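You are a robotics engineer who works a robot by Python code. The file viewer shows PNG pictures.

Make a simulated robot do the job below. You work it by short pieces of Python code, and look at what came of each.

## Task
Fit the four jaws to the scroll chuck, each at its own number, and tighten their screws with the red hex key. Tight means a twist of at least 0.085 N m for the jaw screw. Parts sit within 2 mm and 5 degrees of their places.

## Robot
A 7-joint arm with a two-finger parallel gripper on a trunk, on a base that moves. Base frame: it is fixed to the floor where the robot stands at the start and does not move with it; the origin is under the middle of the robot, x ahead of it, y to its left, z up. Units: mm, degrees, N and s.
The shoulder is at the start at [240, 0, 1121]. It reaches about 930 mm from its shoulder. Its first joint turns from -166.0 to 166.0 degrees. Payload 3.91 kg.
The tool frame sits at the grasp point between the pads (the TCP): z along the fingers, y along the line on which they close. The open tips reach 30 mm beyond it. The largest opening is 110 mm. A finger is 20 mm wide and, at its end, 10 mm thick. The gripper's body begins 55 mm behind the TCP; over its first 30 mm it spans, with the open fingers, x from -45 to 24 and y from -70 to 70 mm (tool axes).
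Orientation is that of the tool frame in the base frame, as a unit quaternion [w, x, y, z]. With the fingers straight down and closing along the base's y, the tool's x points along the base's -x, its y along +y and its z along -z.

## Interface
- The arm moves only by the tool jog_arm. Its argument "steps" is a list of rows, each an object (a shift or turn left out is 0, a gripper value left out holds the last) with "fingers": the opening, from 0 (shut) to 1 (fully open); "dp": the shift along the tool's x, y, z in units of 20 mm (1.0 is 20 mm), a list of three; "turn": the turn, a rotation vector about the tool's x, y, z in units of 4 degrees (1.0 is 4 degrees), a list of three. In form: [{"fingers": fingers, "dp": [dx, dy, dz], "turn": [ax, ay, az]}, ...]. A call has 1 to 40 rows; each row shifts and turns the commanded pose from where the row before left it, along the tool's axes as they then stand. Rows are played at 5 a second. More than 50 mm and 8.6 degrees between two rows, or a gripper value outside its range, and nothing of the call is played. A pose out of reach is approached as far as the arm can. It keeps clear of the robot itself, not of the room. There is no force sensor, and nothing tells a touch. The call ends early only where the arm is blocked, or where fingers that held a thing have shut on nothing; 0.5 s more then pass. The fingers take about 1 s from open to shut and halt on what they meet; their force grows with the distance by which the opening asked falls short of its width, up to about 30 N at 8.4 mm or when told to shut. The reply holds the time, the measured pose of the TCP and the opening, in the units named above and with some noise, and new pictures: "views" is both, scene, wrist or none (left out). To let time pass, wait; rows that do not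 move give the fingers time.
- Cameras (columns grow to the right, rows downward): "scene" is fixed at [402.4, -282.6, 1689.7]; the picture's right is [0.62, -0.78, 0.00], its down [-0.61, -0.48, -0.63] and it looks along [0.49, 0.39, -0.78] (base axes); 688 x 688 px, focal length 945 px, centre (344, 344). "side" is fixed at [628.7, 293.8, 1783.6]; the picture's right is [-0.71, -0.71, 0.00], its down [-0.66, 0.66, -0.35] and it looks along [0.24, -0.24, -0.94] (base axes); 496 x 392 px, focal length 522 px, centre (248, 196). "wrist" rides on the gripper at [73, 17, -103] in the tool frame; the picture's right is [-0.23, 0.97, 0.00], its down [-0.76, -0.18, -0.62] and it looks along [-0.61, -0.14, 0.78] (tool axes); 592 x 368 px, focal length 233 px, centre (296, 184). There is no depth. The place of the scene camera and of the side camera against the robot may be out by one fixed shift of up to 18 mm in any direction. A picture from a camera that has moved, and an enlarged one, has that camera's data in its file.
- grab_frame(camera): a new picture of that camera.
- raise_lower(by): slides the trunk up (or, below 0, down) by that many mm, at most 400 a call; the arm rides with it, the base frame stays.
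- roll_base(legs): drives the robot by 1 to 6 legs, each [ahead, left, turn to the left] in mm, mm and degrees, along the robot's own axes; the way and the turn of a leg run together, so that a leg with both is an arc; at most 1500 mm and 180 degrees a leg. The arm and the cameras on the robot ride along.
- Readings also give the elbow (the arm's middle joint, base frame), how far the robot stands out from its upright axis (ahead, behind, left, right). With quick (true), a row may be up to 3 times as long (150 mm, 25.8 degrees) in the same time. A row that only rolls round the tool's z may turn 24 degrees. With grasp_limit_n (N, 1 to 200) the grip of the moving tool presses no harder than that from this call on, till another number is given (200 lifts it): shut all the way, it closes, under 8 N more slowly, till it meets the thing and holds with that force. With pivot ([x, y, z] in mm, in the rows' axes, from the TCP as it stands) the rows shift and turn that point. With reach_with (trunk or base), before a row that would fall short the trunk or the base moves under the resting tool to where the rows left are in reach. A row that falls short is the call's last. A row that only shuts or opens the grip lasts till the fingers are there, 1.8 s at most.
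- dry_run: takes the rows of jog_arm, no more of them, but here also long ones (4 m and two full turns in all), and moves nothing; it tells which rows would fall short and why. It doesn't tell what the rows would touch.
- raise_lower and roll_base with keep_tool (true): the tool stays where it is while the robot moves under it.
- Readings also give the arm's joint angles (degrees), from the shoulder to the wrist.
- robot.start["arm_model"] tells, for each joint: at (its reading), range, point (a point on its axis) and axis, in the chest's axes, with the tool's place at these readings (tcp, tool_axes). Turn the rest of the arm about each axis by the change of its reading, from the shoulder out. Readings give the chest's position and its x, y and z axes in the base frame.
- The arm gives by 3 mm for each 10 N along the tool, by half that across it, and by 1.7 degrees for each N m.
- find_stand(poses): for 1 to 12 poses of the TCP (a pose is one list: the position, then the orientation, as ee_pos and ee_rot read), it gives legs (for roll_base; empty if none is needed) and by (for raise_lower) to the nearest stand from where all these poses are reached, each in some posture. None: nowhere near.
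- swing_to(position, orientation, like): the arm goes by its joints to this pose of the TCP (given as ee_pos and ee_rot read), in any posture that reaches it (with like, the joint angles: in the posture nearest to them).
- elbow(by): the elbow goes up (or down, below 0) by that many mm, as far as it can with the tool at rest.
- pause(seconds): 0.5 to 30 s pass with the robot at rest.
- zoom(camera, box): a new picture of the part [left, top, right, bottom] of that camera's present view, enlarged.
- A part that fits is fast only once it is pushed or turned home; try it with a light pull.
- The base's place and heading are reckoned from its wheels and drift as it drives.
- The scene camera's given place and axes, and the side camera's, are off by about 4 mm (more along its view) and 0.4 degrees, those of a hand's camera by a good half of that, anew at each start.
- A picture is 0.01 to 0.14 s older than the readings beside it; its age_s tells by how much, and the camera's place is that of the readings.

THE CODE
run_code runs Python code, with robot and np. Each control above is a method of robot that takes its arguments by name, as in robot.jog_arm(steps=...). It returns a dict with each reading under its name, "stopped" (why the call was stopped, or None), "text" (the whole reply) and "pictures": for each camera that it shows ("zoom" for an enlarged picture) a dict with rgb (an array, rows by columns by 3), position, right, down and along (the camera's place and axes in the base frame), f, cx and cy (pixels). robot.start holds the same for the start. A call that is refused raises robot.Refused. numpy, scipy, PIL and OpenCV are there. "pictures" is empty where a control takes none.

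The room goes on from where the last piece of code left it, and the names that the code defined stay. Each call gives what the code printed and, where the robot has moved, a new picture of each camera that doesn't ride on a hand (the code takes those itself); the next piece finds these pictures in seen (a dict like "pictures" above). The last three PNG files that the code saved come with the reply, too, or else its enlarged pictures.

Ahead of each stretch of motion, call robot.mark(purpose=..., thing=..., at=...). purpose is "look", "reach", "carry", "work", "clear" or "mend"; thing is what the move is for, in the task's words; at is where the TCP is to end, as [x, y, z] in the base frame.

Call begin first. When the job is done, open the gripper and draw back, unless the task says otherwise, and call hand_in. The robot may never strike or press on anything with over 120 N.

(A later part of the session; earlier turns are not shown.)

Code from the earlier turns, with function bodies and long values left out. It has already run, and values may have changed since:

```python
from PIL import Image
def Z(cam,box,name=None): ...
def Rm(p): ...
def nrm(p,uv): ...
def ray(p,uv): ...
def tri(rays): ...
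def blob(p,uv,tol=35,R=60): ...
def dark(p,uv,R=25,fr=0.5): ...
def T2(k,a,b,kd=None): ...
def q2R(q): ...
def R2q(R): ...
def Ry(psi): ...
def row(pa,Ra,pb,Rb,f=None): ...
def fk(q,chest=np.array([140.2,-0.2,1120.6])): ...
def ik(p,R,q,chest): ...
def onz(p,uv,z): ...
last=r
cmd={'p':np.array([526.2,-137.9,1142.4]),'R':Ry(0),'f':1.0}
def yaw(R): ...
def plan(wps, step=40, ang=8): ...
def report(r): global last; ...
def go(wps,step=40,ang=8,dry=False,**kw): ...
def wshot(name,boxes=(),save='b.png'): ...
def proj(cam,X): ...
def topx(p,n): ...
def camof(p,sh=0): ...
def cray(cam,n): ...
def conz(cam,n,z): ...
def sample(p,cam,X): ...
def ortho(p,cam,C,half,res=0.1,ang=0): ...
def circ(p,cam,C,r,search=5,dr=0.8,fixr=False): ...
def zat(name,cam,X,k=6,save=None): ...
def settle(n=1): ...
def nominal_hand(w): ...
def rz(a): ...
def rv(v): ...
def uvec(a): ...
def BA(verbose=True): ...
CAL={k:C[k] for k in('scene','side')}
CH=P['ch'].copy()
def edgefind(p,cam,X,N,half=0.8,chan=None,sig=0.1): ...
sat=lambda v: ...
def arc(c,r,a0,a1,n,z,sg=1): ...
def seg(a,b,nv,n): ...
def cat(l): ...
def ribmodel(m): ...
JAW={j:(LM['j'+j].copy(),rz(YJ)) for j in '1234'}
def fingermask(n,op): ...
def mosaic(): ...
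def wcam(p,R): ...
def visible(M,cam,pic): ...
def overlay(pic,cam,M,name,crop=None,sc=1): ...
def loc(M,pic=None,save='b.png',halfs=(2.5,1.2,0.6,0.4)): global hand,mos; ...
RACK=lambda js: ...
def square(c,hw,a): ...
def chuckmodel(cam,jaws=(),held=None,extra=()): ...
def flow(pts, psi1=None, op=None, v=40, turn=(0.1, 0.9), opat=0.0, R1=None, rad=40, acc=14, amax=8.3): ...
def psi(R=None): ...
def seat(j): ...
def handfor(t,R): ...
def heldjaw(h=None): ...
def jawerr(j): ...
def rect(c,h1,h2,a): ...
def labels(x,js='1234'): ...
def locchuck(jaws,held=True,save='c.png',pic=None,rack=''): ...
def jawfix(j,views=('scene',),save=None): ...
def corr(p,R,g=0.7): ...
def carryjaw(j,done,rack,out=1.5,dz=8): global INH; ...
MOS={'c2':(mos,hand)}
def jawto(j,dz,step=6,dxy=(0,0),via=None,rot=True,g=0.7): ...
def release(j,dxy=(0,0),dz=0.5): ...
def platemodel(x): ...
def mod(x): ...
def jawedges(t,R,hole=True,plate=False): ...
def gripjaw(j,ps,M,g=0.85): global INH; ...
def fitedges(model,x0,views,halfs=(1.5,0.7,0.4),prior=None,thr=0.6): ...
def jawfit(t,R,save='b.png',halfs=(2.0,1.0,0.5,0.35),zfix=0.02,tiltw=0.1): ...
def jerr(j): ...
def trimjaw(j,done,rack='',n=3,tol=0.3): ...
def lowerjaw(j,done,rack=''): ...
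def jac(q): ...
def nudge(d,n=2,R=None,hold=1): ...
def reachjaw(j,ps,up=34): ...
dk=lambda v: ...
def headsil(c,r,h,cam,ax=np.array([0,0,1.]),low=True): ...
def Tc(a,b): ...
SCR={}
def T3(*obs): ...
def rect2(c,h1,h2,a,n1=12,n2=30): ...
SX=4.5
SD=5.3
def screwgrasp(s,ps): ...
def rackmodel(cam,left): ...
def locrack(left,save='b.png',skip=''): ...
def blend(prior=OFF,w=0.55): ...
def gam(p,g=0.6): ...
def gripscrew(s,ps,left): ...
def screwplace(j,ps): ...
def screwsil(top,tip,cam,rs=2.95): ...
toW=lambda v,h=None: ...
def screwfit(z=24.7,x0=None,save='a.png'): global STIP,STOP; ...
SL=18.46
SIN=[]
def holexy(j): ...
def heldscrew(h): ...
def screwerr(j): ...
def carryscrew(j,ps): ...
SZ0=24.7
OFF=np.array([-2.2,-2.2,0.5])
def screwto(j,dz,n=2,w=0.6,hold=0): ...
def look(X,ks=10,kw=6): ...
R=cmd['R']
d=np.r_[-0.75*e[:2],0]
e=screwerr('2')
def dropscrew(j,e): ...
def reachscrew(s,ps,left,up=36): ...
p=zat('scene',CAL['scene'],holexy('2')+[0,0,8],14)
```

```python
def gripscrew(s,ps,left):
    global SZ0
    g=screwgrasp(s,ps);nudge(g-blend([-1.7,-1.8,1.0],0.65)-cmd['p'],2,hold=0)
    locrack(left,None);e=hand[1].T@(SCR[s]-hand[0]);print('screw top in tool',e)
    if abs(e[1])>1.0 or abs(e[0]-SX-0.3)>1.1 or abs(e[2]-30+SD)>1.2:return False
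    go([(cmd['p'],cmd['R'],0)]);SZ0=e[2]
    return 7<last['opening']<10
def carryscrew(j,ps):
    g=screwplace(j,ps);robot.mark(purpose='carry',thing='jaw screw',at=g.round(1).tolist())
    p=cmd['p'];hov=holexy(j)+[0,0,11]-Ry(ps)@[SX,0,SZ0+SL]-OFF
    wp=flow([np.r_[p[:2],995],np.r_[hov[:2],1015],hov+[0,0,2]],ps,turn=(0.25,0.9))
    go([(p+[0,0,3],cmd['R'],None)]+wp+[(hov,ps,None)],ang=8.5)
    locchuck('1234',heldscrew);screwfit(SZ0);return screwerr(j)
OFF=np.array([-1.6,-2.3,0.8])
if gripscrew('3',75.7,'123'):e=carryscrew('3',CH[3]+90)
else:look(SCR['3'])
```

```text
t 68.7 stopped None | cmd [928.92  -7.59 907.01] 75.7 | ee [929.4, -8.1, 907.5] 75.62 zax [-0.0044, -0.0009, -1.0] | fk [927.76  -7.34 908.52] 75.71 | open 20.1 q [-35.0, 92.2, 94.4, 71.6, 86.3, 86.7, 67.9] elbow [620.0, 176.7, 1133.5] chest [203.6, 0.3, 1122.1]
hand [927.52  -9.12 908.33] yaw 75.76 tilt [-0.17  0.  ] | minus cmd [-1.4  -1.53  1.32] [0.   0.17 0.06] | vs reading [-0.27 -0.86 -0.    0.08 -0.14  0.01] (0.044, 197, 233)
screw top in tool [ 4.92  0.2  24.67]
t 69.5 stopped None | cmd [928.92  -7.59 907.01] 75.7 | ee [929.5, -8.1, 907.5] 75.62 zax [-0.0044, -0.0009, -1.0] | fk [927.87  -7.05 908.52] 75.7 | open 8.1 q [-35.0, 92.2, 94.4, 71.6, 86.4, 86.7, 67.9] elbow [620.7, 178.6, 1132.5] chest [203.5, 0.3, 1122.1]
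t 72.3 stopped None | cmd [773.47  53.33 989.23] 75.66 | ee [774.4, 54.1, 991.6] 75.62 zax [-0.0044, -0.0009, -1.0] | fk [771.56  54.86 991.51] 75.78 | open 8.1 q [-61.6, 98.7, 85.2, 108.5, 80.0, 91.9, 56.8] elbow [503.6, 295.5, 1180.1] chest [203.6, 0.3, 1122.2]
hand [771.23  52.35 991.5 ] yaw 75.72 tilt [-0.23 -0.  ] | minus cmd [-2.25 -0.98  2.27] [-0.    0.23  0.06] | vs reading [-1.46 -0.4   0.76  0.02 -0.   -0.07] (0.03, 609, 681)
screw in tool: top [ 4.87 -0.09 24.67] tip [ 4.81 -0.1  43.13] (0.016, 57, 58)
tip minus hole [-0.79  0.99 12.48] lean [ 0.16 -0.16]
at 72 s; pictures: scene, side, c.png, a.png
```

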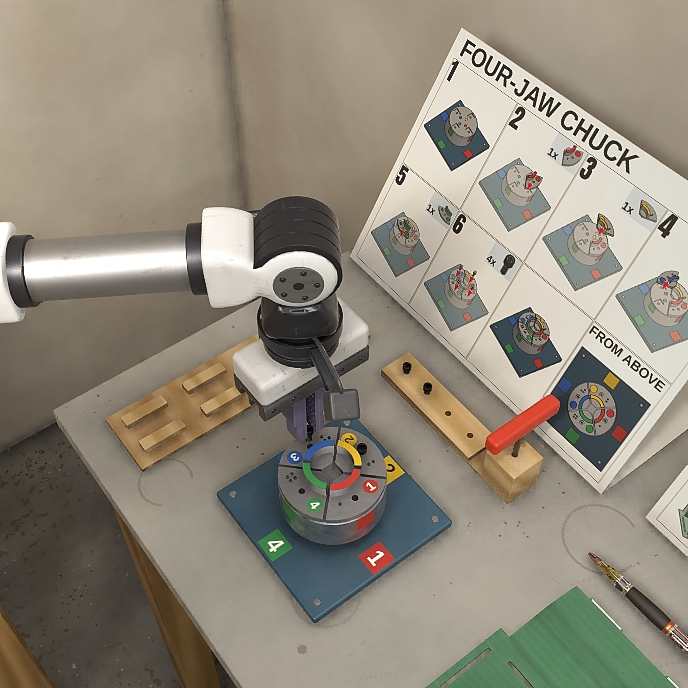

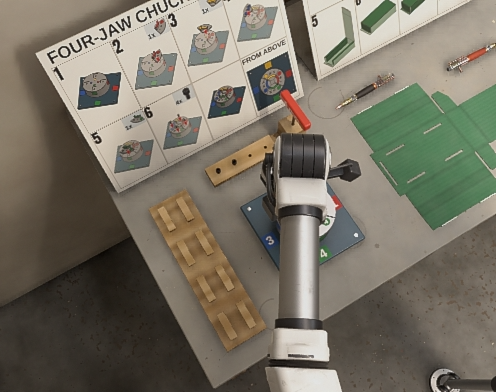

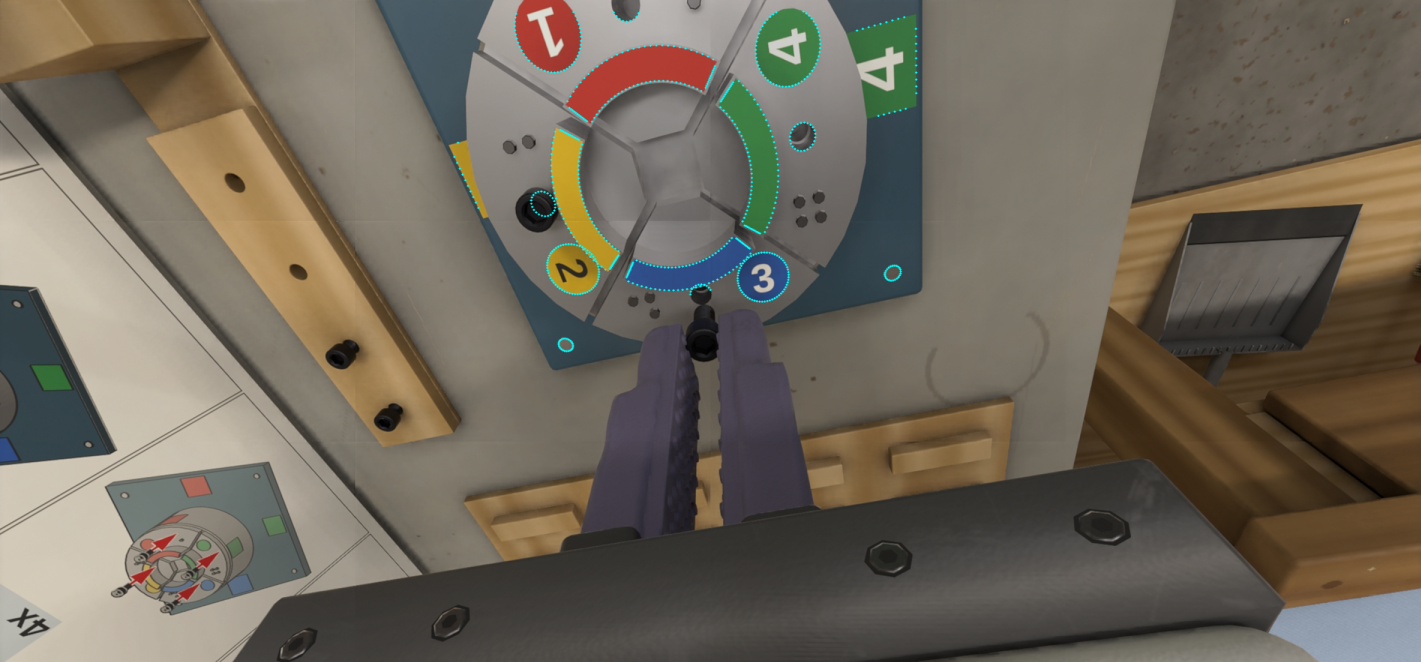

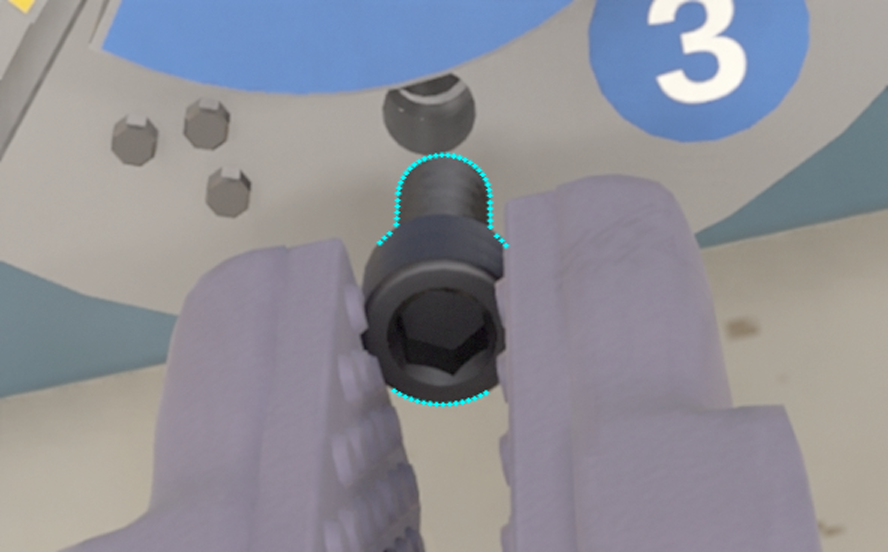

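```python
def enter(j,e):
    p=cmd['p'];R=cmd['R'];d=np.r_[-0.7*e[:2],0];h=e[2]
    go([(p+d+[0,0,-max(h-1.3,0.2)],R,None),(p+d+[0,0,-h],R,None),(p+d+[0,0,-h-1.8],R,None)])
    locchuck('1234',heldscrew,None);return screwerr(j)
def sink(j,e):
    nudge([-0.5*e[0],-0.5*e[1],-9.4-e[2]],3,hold=0);locchuck('1234',heldscrew,None);return screwerr(j)
def insertscrew(j):
    e=screwto(j,1.8,3,0.65)
    if np.linalg.norm(e[:2])<1.2:
        e=enter(j,e)
        if e[2]<-0.5 and np.linalg.norm(e[:2])<0.8:e=sink(j,e)
    look(holexy(j)+[0,0,8]);return e
e=insertscrew('3')
```

```text
t 73.4 stopped None | cmd [774.04  52.8  979.06] 75.66 | ee [773.7, 50.7, 980.4] 75.62 zax [-0.0044, -0.0009, -1.0] | fk [771.75  52.54 980.56] 75.77 | open 8.1 q [-61.3, 98.0, 86.3, 108.8, 81.0, 91.1, 56.4] elbow [507.3, 293.4, 1171.5] chest [203.5, 0.3, 1122.2]
hand [771.67  50.36 980.56] yaw 75.72 tilt [-0.26 -0.02] | minus cmd [-2.37 -2.44  1.5 ] [-0.02  0.26  0.06] | vs reading [-1.53 -0.23 -0.21  0.04 -0.01 -0.08] (0.03, 602, 661)
tip minus hole [-0.37 -1.01  1.54] lean [ 0.19 -0.14]
t 74.3 stopped None | cmd [774.29  53.51 975.72] 75.66 | ee [774.1, 51.9, 977.6] 75.62 zax [-0.0044, -0.0009, -1.0] | fk [772.93  53.16 977.22] 75.72 | open 8.1 q [-61.3, 97.7, 86.6, 108.7, 81.4, 90.8, 56.6] elbow [505.9, 296.6, 1175.4] chest [203.5, 0.3, 1122.2]
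hand [772.74  51.41 977.12] yaw 75.71 tilt [-0.23 -0.01] | minus cmd [-1.56 -2.1   1.4 ] [-0.01  0.23  0.05] | vs reading [-0.38 -0.83 -0.02  0.04  0.06 -0.15] (0.029, 586, 640)
tip minus hole [ 0.72  0.04 -1.9 ] lean [ 0.16 -0.15]
t 75.1 stopped None | cmd [773.93  53.48 968.22] 75.66 | ee [774.5, 52.3, 970.9] 75.62 zax [-0.0044, -0.0009, -1.0] | fk [772.11  52.81 970.47] 75.62 | open 8.2 q [-61.3, 97.3, 87.3, 109.0, 82.0, 90.3, 56.5] elbow [503.9, 294.8, 1170.9] chest [203.4, 0.4, 1122.3]
hand [772.13  51.13 970.48] yaw 75.70 tilt [-0.19  0.01] | minus cmd [-1.81 -2.35  2.26] [0.01 0.19 0.04] | vs reading [-1.8  -0.62 -0.1  -0.05  0.03 -0.16] (0.029, 566, 613)
tip minus hole [ 0.13 -0.21 -8.55] lean [ 0.12 -0.17]
at 75 s; pictures: scene, side, a.png
```

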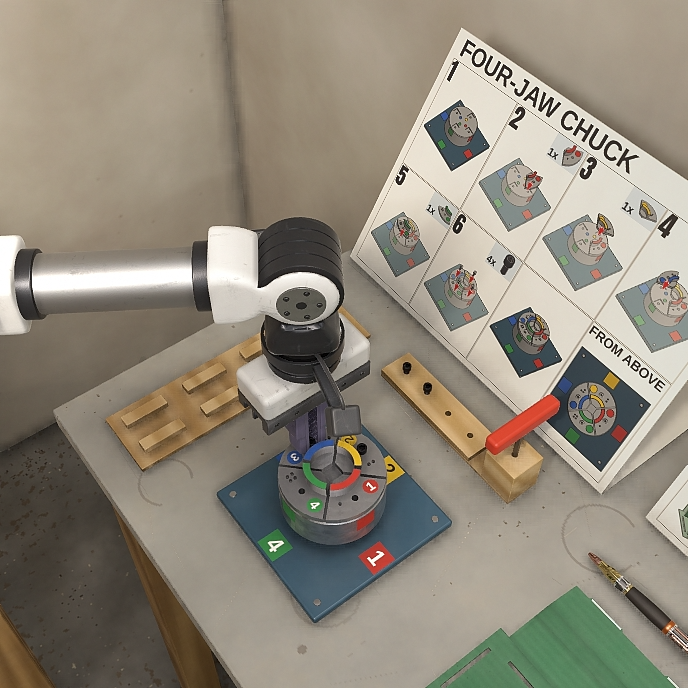

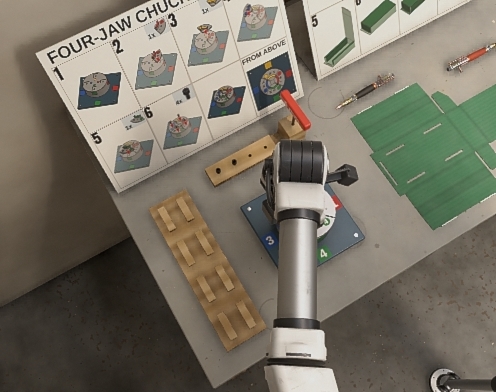

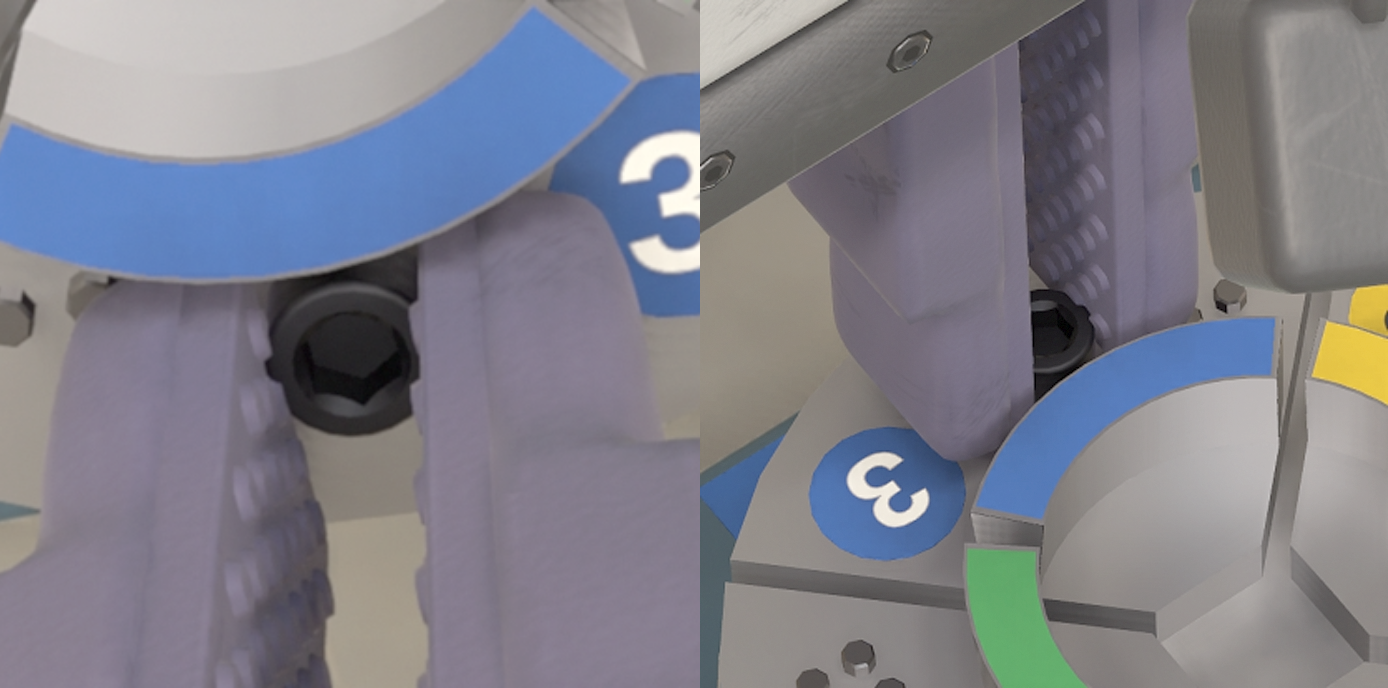

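```python
dropscrew('3',e)
reachscrew('2',75.7,'12')
p=zat('scene',CAL['scene'],CH[:3]+[0,0,8],6);Image.fromarray(gam(p,0.8)['rgb']).save('a.png')
JAW['3']=jawfix('3')
```

```text
t 76.0 stopped None | cmd [773.84  53.63 969.22] 75.66 | ee [773.2, 53.0, 972.2] 75.62 zax [-0.0044, -0.0009, -1.0] | fk [772.76  52.9  971.6 ] 75.71 | open 20.2 q [-61.3, 97.4, 87.2, 108.9, 81.9, 90.3, 56.5] elbow [503.9, 294.8, 1170.9] chest [203.5, 0.3, 1122.2]
t 78.5 stopped None | cmd [937.38  26.25 915.26] 75.7 | ee [937.2, 25.7, 914.4] 75.62 zax [-0.0044, -0.0009, -1.0] | fk [935.92  26.6  914.47] 75.67 | open 20.2 q [-36.7, 92.3, 93.8, 68.8, 86.3, 87.5, 72.4] elbow [614.2, 184.9, 1134.0] chest [203.5, 0.3, 1122.2]
hand [935.74  24.79 915.02] yaw 75.68 tilt [-0.14 -0.05] | minus cmd [-1.63 -1.46 -0.24] [-0.05  0.14 -0.02] | vs reading [-0.9   0.16  0.04  0.12 -0.07 -0.19] (0.044, 186, 233)
screw top in tool [ 4.78 -0.18 31.37]
jaw 3 minus seat [-0.2   0.28 -0.02] [ 0.    0.   -0.16] (0.023, 150, 151)
at 79 s; pictures: scene, side, b.png, a.png
```

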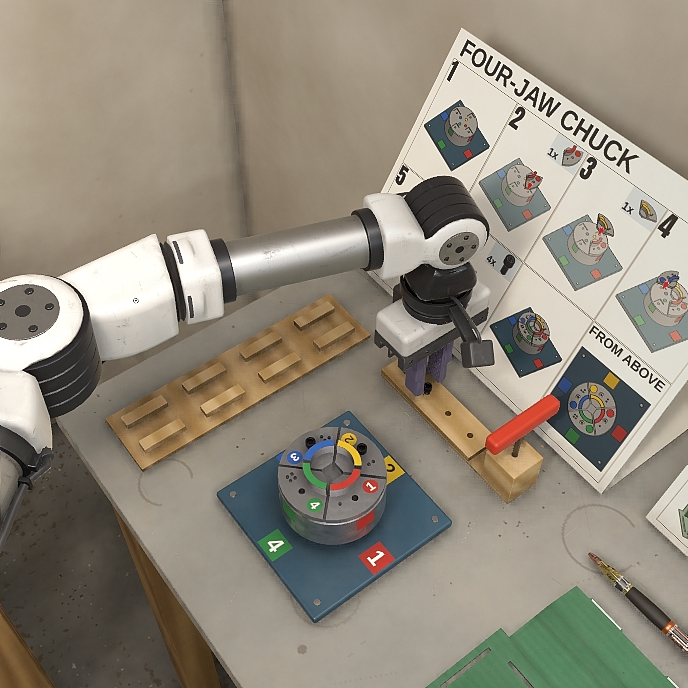

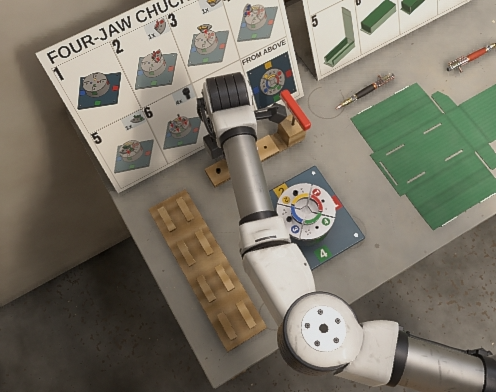

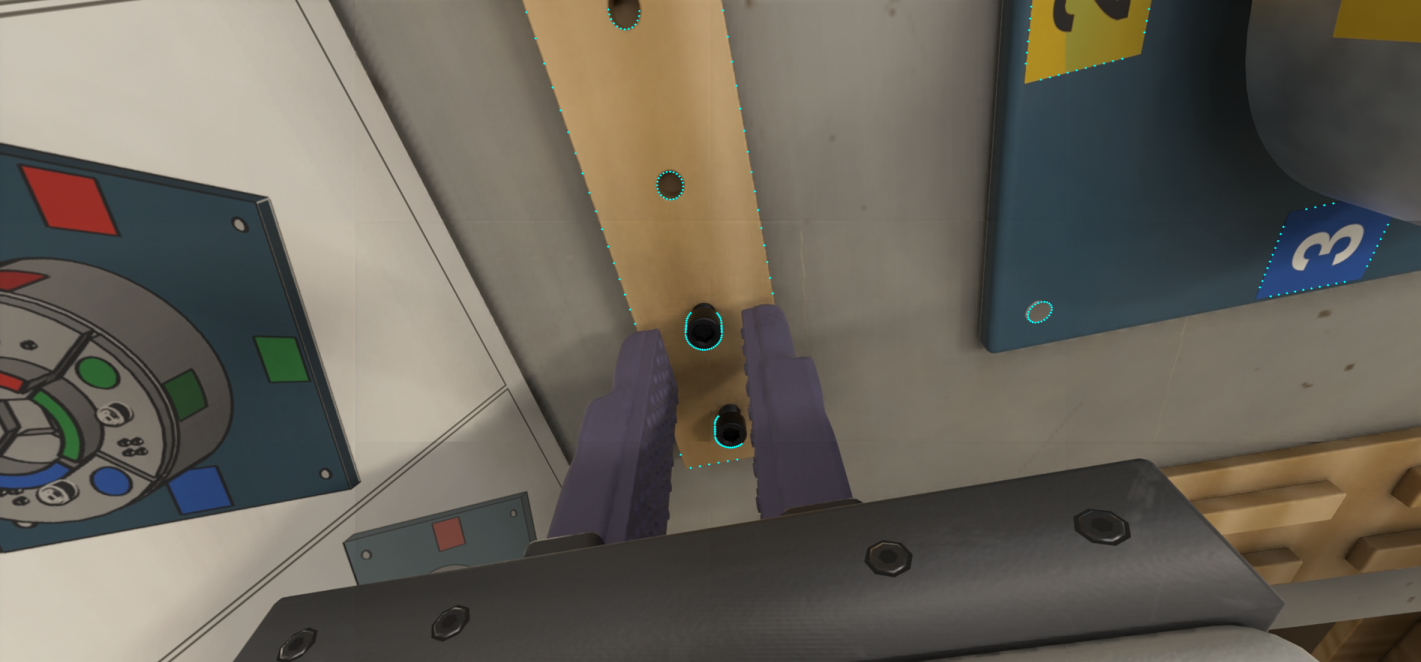

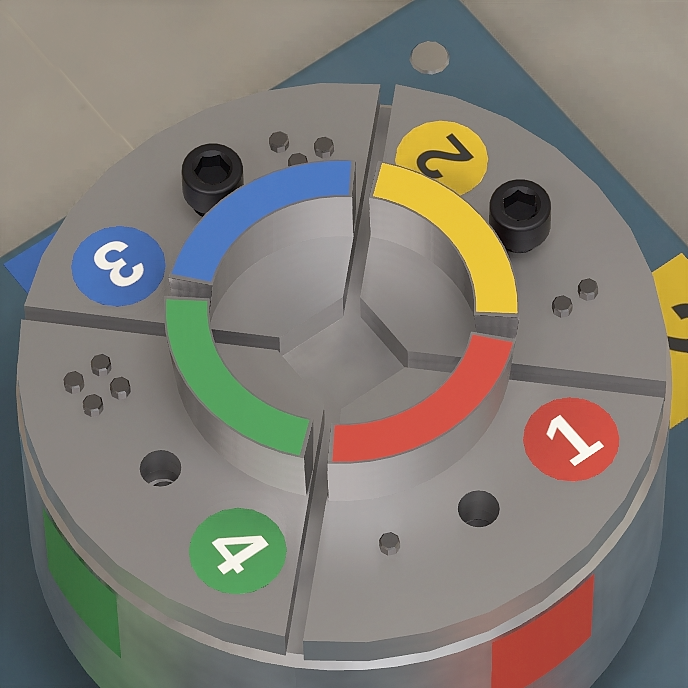

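```python
OFF=np.array([-1.8,-2.3,1.2])
if gripscrew('2',75.7,'12'):e=carryscrew('4',CH[3]+180)
else:look(SCR['2'])
```

```text
t 79.3 stopped None | cmd [937.43  26.03 908.17] 75.7 | ee [936.1, 25.1, 910.0] 75.62 zax [-0.0044, -0.0009, -1.0] | fk [935.18  26.09 908.82] 75.67 | open 20.2 q [-36.8, 91.9, 94.1, 69.1, 86.6, 87.0, 72.2] elbow [613.6, 186.4, 1131.4] chest [203.5, 0.3, 1122.2]
hand [934.94  24.05 908.83] yaw 75.68 tilt [-0.11  0.03] | minus cmd [-2.49 -1.97  0.67] [ 0.03  0.11 -0.02] | vs reading [ 0.04  0.38 -0.82  0.11 -0.15 -0.15] (0.037, 202, 246)
screw top in tool [ 3.91 -0.77 25.17]
t 80.1 stopped None | cmd [937.43  26.03 908.17] 75.7 | ee [936.1, 25.2, 910.0] 75.62 zax [-0.0044, -0.0009, -1.0] | fk [935.18  26.09 908.82] 75.77 | open 8.4 q [-36.8, 91.9, 94.1, 69.1, 86.6, 87.0, 72.1] elbow [613.6, 186.4, 1131.4] chest [203.5, 0.3, 1122.2]
t 84.1 stopped None | cmd [725.52  24.84 989.34] 165.66 | ee [726.0, 23.1, 990.1] 165.52 zax [-0.0017, 0.0022, -1.0] | fk [725.08  24.7  990.47] 165.57 | open 8.3 q [-63.9, 106.0, 87.5, 118.5, 74.8, 84.7, -39.8] elbow [487.8, 293.0, 1221.8] chest [203.8, 0.8, 1119.6]
hand [723.59  22.35 990.93] yaw 165.62 tilt [-0.09  0.19] | minus cmd [-1.92 -2.49  1.59] [ 0.19  0.09 -0.04] | vs reading [-1.94 -0.79 -0.06 -0.01  0.03 -0.1 ] (0.051, 605, 680)
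screw in tool: top [ 3.89 -0.03 25.17] tip [ 3.87 -0.52 43.63] (0.008, 53, 56)
tip minus hole [-0.67  0.61 11.39] lean [-0.22 -1.68]
at 84 s; pictures: scene, side, c.png, a.png
```

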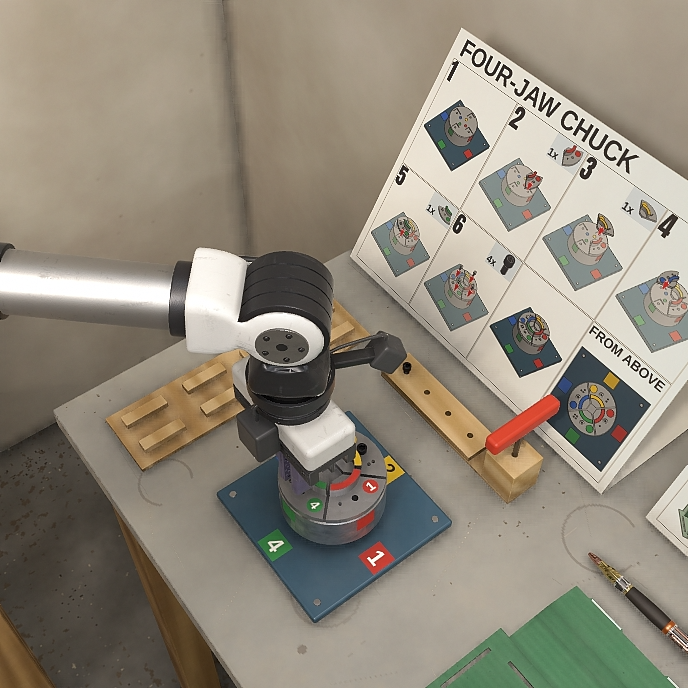

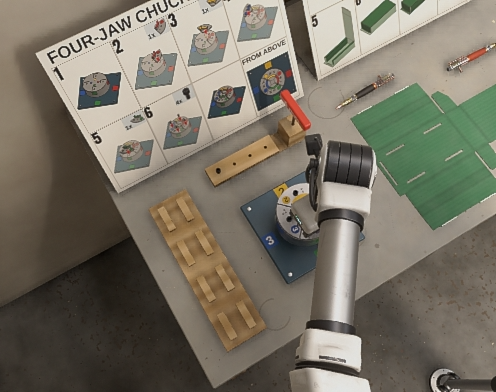

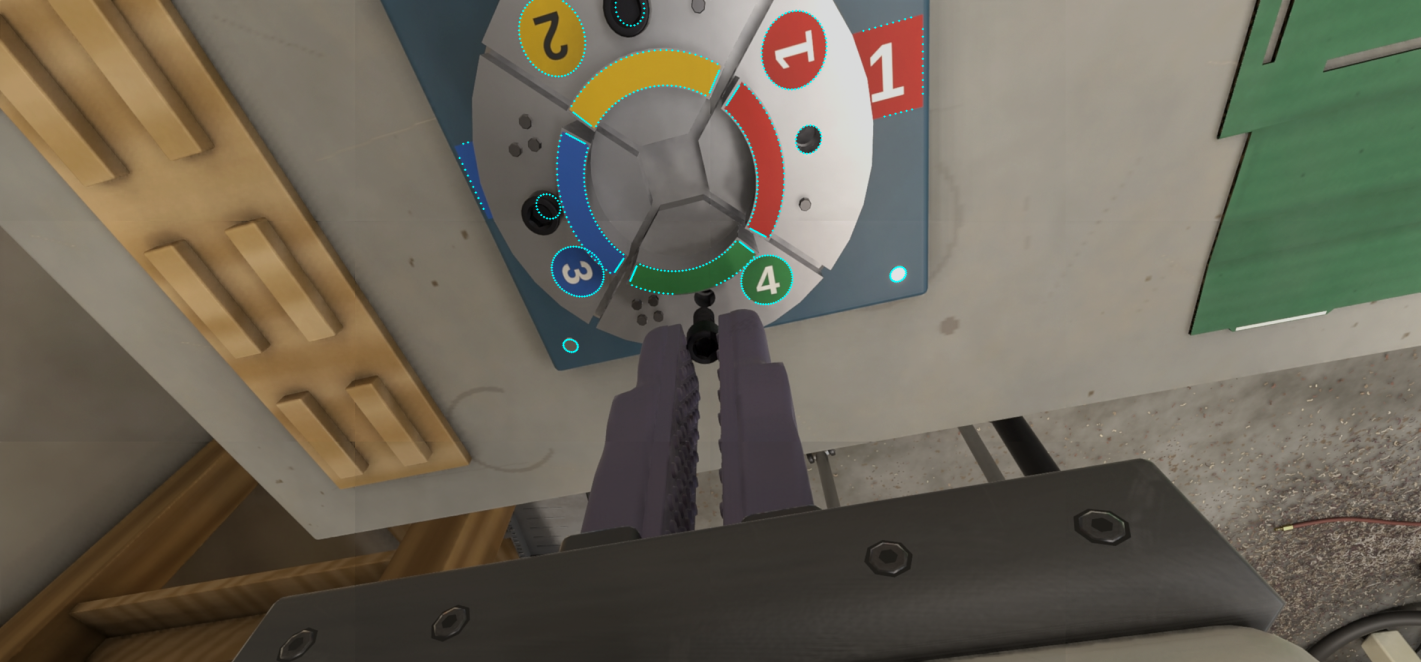

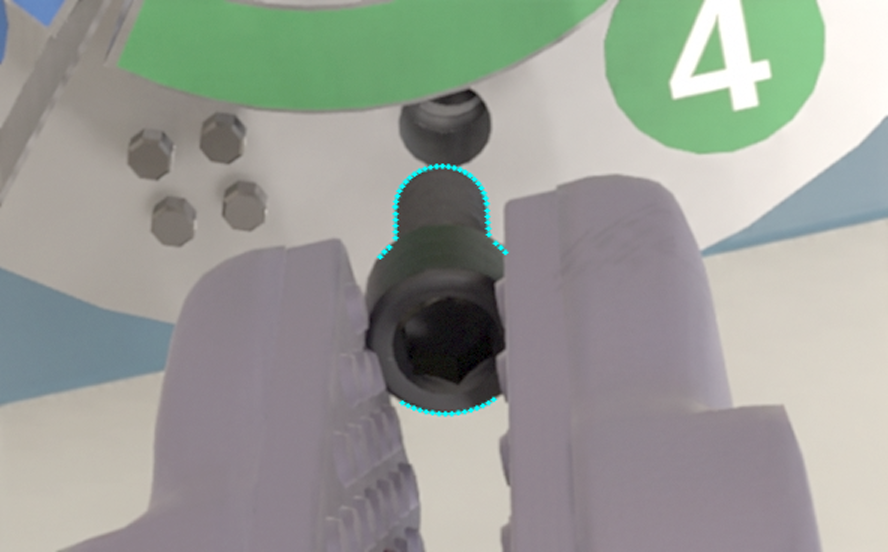

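```python
e=insertscrew('4')
```

```text
t 85.2 stopped None | cmd [726.15  24.16 979.89] 165.66 | ee [726.9, 22.3, 982.1] 165.41 zax [-0.0017, 0.0022, -1.0] | fk [725.27  23.03 980.39] 165.6 | open 8.3 q [-63.5, 105.4, 88.7, 118.8, 75.9, 83.9, -40.3] elbow [492.5, 294.5, 1218.8] chest [203.8, 0.8, 1119.6]
hand [723.83  20.22 981.15] yaw 165.55 tilt [-0.08  0.2 ] | minus cmd [-2.32 -3.94  1.26] [ 0.2   0.08 -0.11] | vs reading [-2.19 -0.1   0.65  0.08  0.06 -0.15] (0.036, 580, 653)
tip minus hole [-0.43 -1.51  1.6 ] lean [-0.24 -1.7 ]
at 85 s; pictures: scene, side, a.png
```

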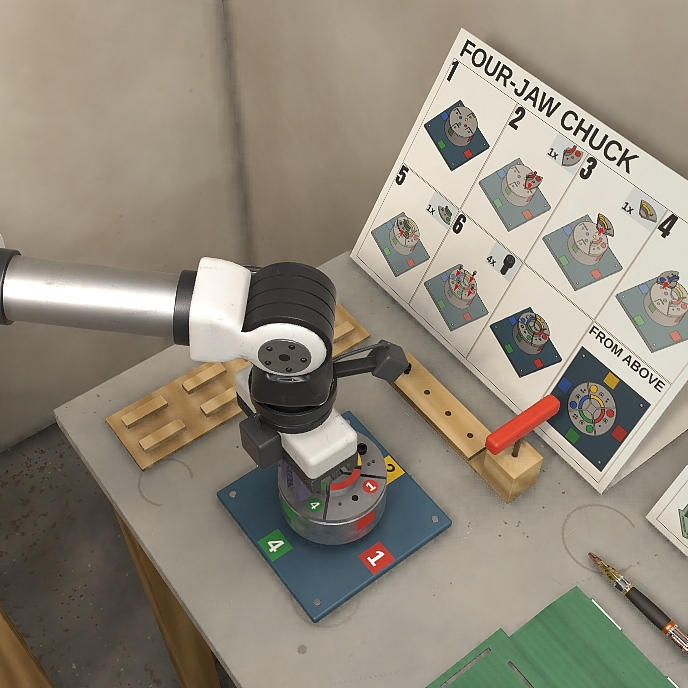

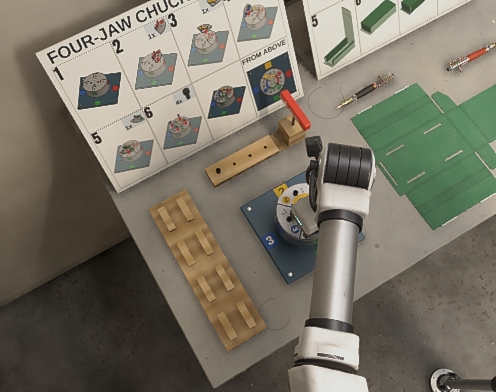

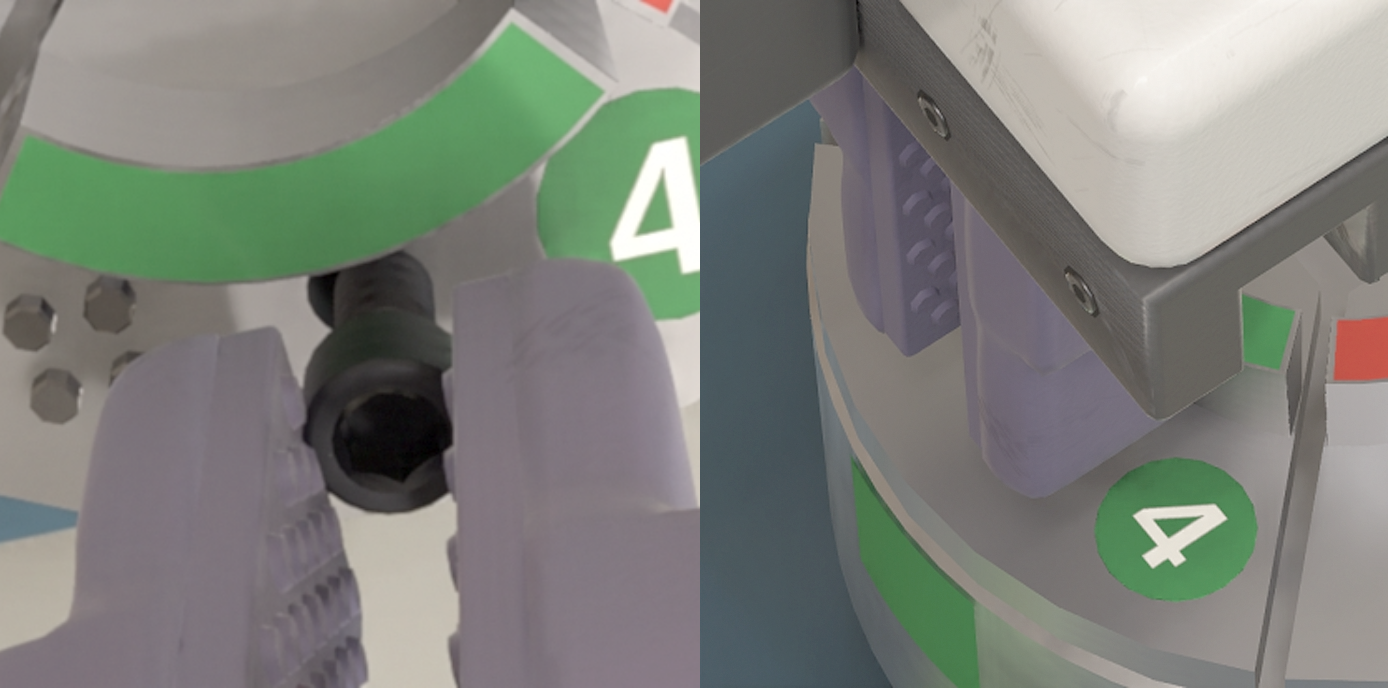

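```python
def trimscrew(j,e):
    nudge([-0.7*e[0],-0.7*e[1],min(0,1.4-e[2])],1,hold=1);locchuck('1234',heldscrew,None);return screwerr(j)
def finishscrew(j,e):
    if np.linalg.norm(e[:2])>=1.2:e=trimscrew(j,e)
    if np.linalg.norm(e[:2])<1.2:
        e=enter(j,e)
        if e[2]<-0.5 and np.linalg.norm(e[:2])<0.8:e=sink(j,e)
    look(holexy(j)+[0,0,8]);return e
e=finishscrew('4',e)
```

```text
t 85.6 stopped None | cmd [726.45  25.22 979.68] 165.66 | ee [726.4, 24.0, 981.2] 165.41 zax [-0.0017, 0.0022, -1.0] | fk [725.19  24.5  980.39] 165.6 | open 8.3 q [-63.7, 105.4, 88.7, 118.8, 75.9, 83.9, -40.1] elbow [492.0, 296.5, 1218.6] chest [203.8, 0.8, 1119.6]
hand [723.94  21.74 980.82] yaw 165.54 tilt [-0.07  0.2 ] | minus cmd [-2.51 -3.48  1.14] [ 0.2   0.07 -0.12] | vs reading [-0.8   1.29  0.4  -0.03 -0.08 -0.23] (0.041, 574, 658)
tip minus hole [-0.32  0.01  1.28] lean [-0.24 -1.7 ]
t 86.4 stopped None | cmd [726.67  25.21 976.6 ] 165.66 | ee [726.3, 23.8, 979.2] 165.41 zax [-0.0017, 0.0022, -1.0] | fk [725.63  24.26 977.81] 165.54 | open 8.3 q [-63.6, 105.2, 89.0, 118.8, 76.2, 83.7, -40.1] elbow [490.9, 292.3, 1216.5] chest [203.8, 0.8, 1119.6]
hand [724.07  22.   978.13] yaw 165.55 tilt [-0.09  0.22] | minus cmd [-2.6  -3.21  1.53] [ 0.22  0.09 -0.11] | vs reading [-0.47 -0.38  0.63  0.   -0.05 -0.08] (0.048, 585, 655)
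tip minus hole [-0.2   0.28 -1.41] lean [-0.22 -1.72]
t 87.4 stopped None | cmd [726.77  25.07 968.62] 165.66 | ee [726.4, 23.9, 971.5] 165.41 zax [-0.002, 0.0003, -1.0] | fk [725.69  25.13 969.84] 165.5 | open 8.3 q [-63.5, 104.7, 90.0, 118.9, 77.1, 83.1, -40.1] elbow [492.2, 294.6, 1212.1] chest [203.4, 0.8, 1119.8]
hand [724.38  22.17 970.83] yaw 165.52 tilt [-0.08  0.14] | minus cmd [-2.38 -2.9   2.21] [ 0.14  0.08 -0.14] | vs reading [-1.36 -0.3  -0.86  0.03 -0.04 -0.03] (0.034, 548, 620)
tip minus hole [ 0.13  0.39 -8.71] lean [-0.24 -1.63]
at 87 s; pictures: scene, side, a.png
```

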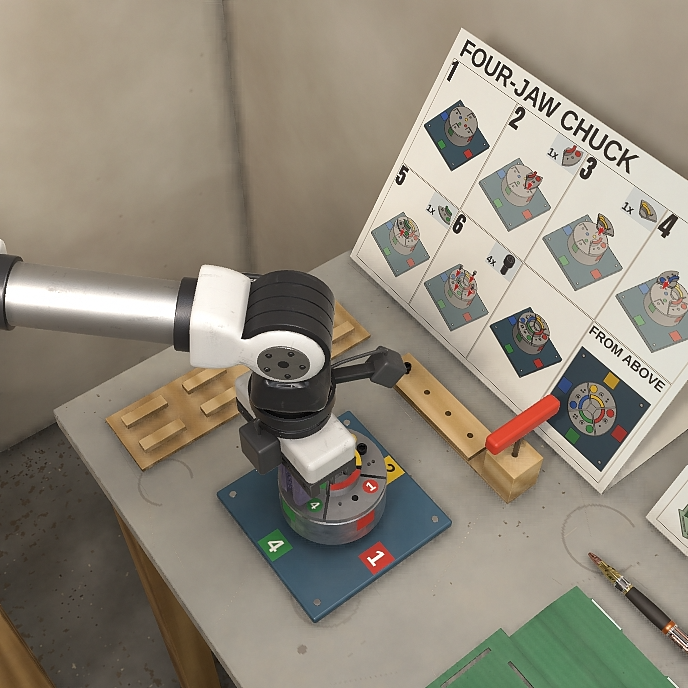

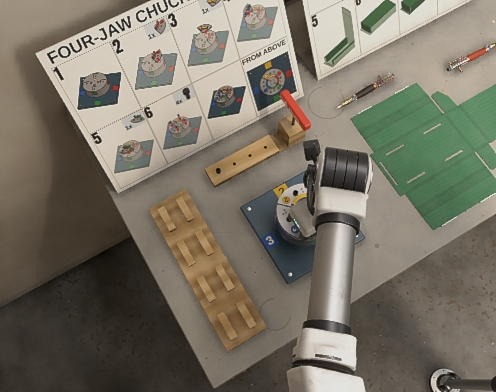

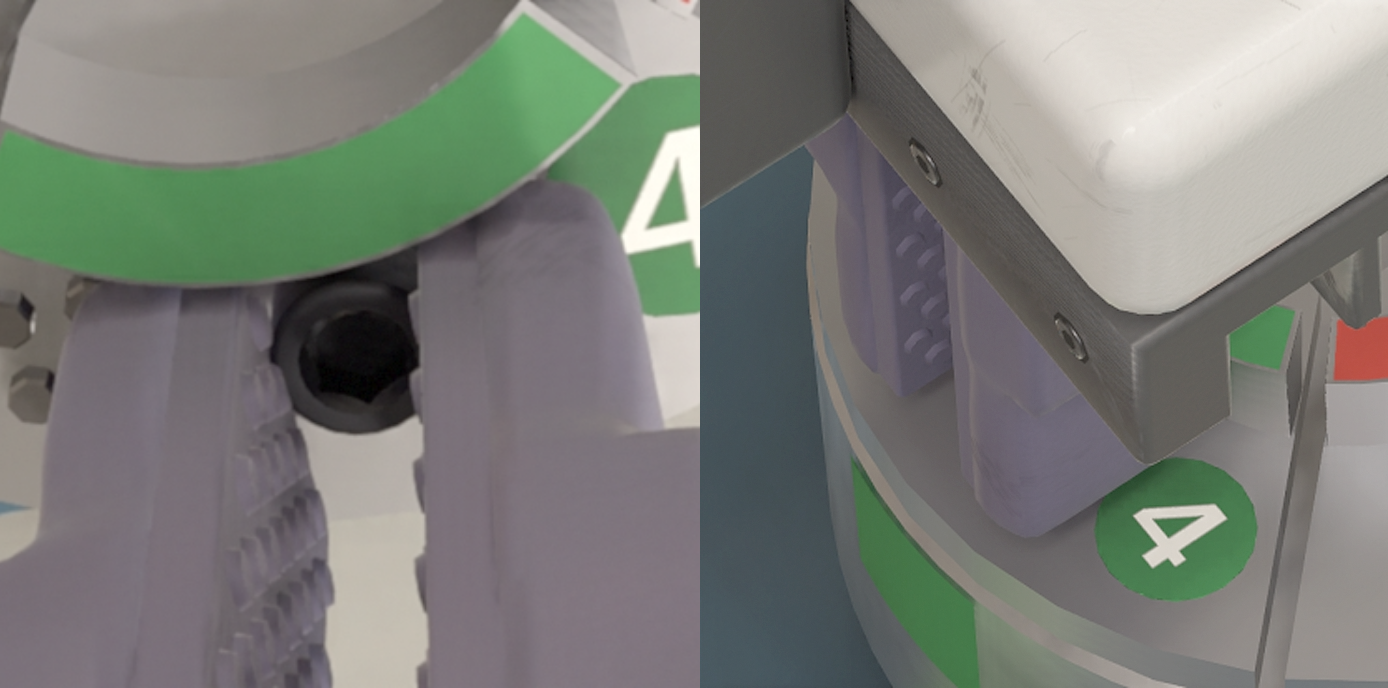

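```python
dropscrew('4',np.zeros(3))
reachscrew('1',255.7,'1');MOS['s1']=(mos,hand)
p=zat('scene',CAL['scene'],CH[:3]+[0,0,8],6);Image.fromarray(gam(p,0.8)['rgb']).save('a.png')
JAW['4']=jawfix('4')
```

```text
t 88.3 stopped None | cmd [726.77  25.07 969.62] 165.66 | ee [728.5, 23.6, 970.2] 165.52 zax [-0.002, 0.0003, -1.0] | fk [726.29  25.55 968.8 ] 165.52 | open 20.5 q [-63.5, 104.6, 90.1, 118.8, 77.1, 83.1, -40.0] elbow [491.7, 296.8, 1211.1] chest [203.8, 0.8, 1119.6]
t 92.7 stopped None | cmd [943.87  51.53 915.26] -104.3 | ee [942.7, 50.0, 916.0] -104.38 zax [-0.0009, 0.0044, -1.0] | fk [942.48  51.02 914.91] -104.5 | open 20.5 q [-36.1, 100.3, 106.1, 66.3, 74.0, 80.1, -102.8] elbow [611.9, 179.5, 1174.1] chest [203.9, 0.7, 1119.6]
hand [942.24  48.3  915.85] yaw -104.45 tilt [-0.23  0.23] | minus cmd [-1.63 -3.23  0.59] [ 0.23  0.23 -0.15] | vs reading [-1.67 -1.61 -0.92  0.04  0.08 -0.12] (0.078, 135, 212)
screw top in tool [ 5.8  -0.19 32.21]
jaw 4 minus seat [-0.2   0.35 -0.  ] [0.   0.   0.04] (0.025, 152, 156)
at 93 s; pictures: scene, side, b.png, a.png
```

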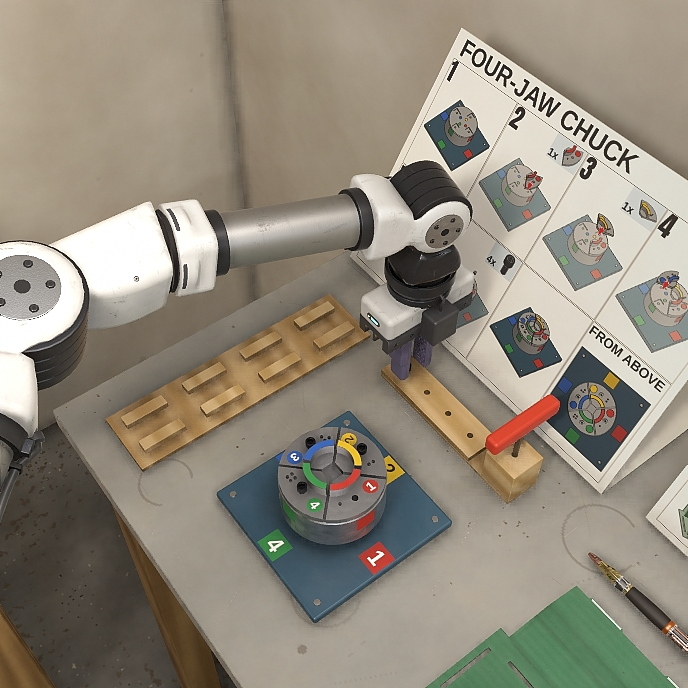

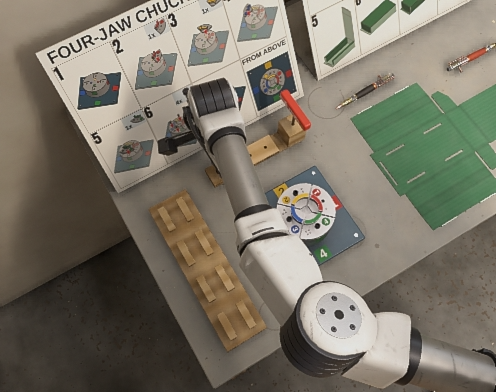

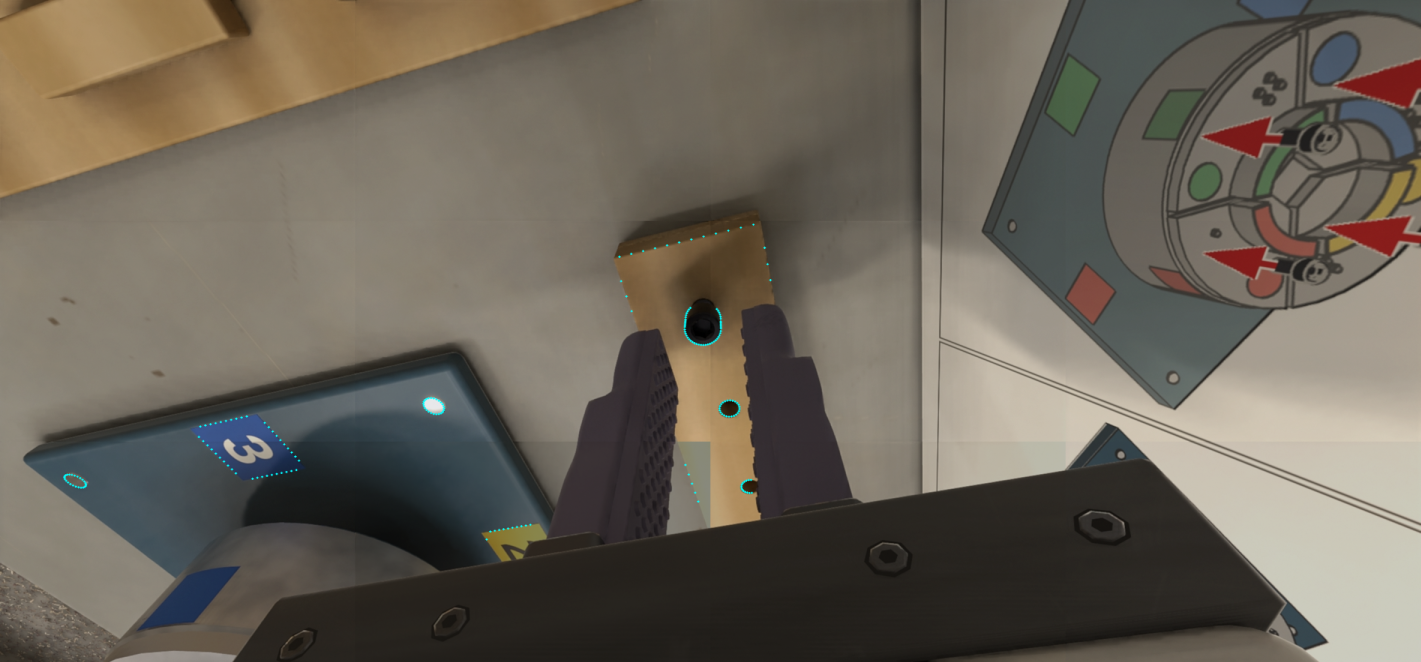

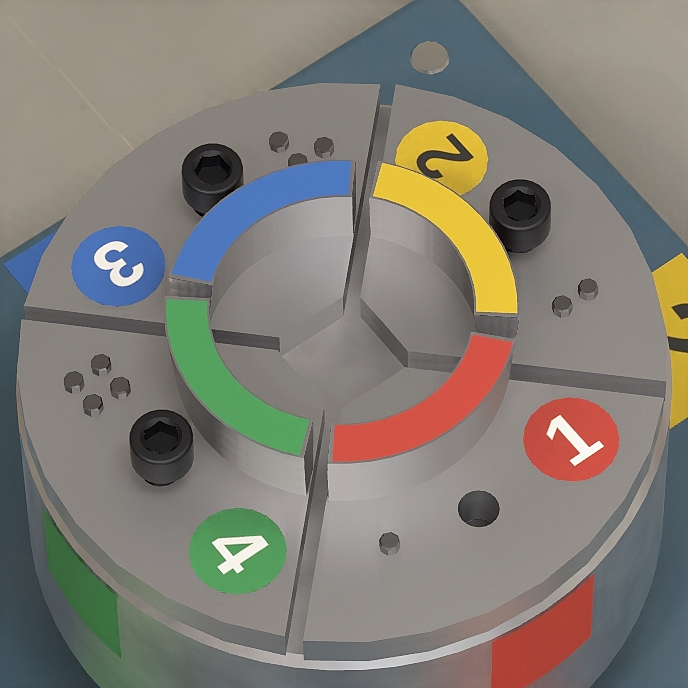

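```python
OFF=np.array([-2.4,-3.3,1.2])
if gripscrew('1',255.7,'1'):e=carryscrew('1',CH[3]+270)
else:look(SCR['1'])
```

```text
t 93.4 stopped None | cmd [943.92  52.46 907.63] -104.3 | ee [943.5, 50.8, 908.4] -104.38 zax [-0.0009, 0.0044, -1.0] | fk [942.86  52.11 907.63] -104.43 | open 20.5 q [-36.1, 99.7, 106.4, 66.2, 74.4, 79.5, -102.8] elbow [611.2, 181.2, 1171.1] chest [203.8, 0.8, 1119.6]
hand [942.38  49.06 908.34] yaw -104.46 tilt [-0.24  0.2 ] | minus cmd [-1.54 -3.4   0.71] [ 0.2   0.24 -0.16] | vs reading [-1.63 -0.19 -0.57 -0.12  0.11 -0.11] (0.081, 120, 188)
screw top in tool [ 5.06 -0.16 24.69]
t 94.4 stopped None | cmd [943.92  52.46 907.63] -104.3 | ee [943.4, 50.9, 908.4] -104.38 zax [-0.0009, 0.0044, -1.0] | fk [943.16  52.33 908.59] -104.43 | open 8.6 q [-36.1, 99.8, 106.4, 66.2, 74.4, 79.5, -102.8] elbow [611.2, 181.2, 1171.1] chest [203.8, 0.8, 1119.6]
t 97.3 stopped None | cmd [754.59 -22.61 988.89] -104.34 | ee [752.9, -24.7, 990.0] -104.38 zax [-0.0025, 0.0032, -1.0] | fk [752.78 -24.49 988.9 ] -104.29 | open 8.6 q [-54.5, 106.9, 90.0, 113.0, 74.3, 83.7, -133.3] elbow [533.9, 259.8, 1224.2] chest [203.8, -0.3, 1120.7]
hand [751.58 -26.92 989.76] yaw -104.38 tilt [-0.26  0.05] | minus cmd [-3.01 -4.32  0.87] [ 0.05  0.26 -0.04] | vs reading [-1.06 -0.73  1.1   0.03 -0.04 -0.07] (0.062, 530, 671)
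screw in tool: top [ 4.89  0.04 24.69] tip [ 4.77  0.1  43.15] (0.007, 53, 53)
tip minus hole [-0.63 -0.75 10.67] lean [0.16 0.35]
at 97 s; pictures: scene, side, c.png, a.png
```

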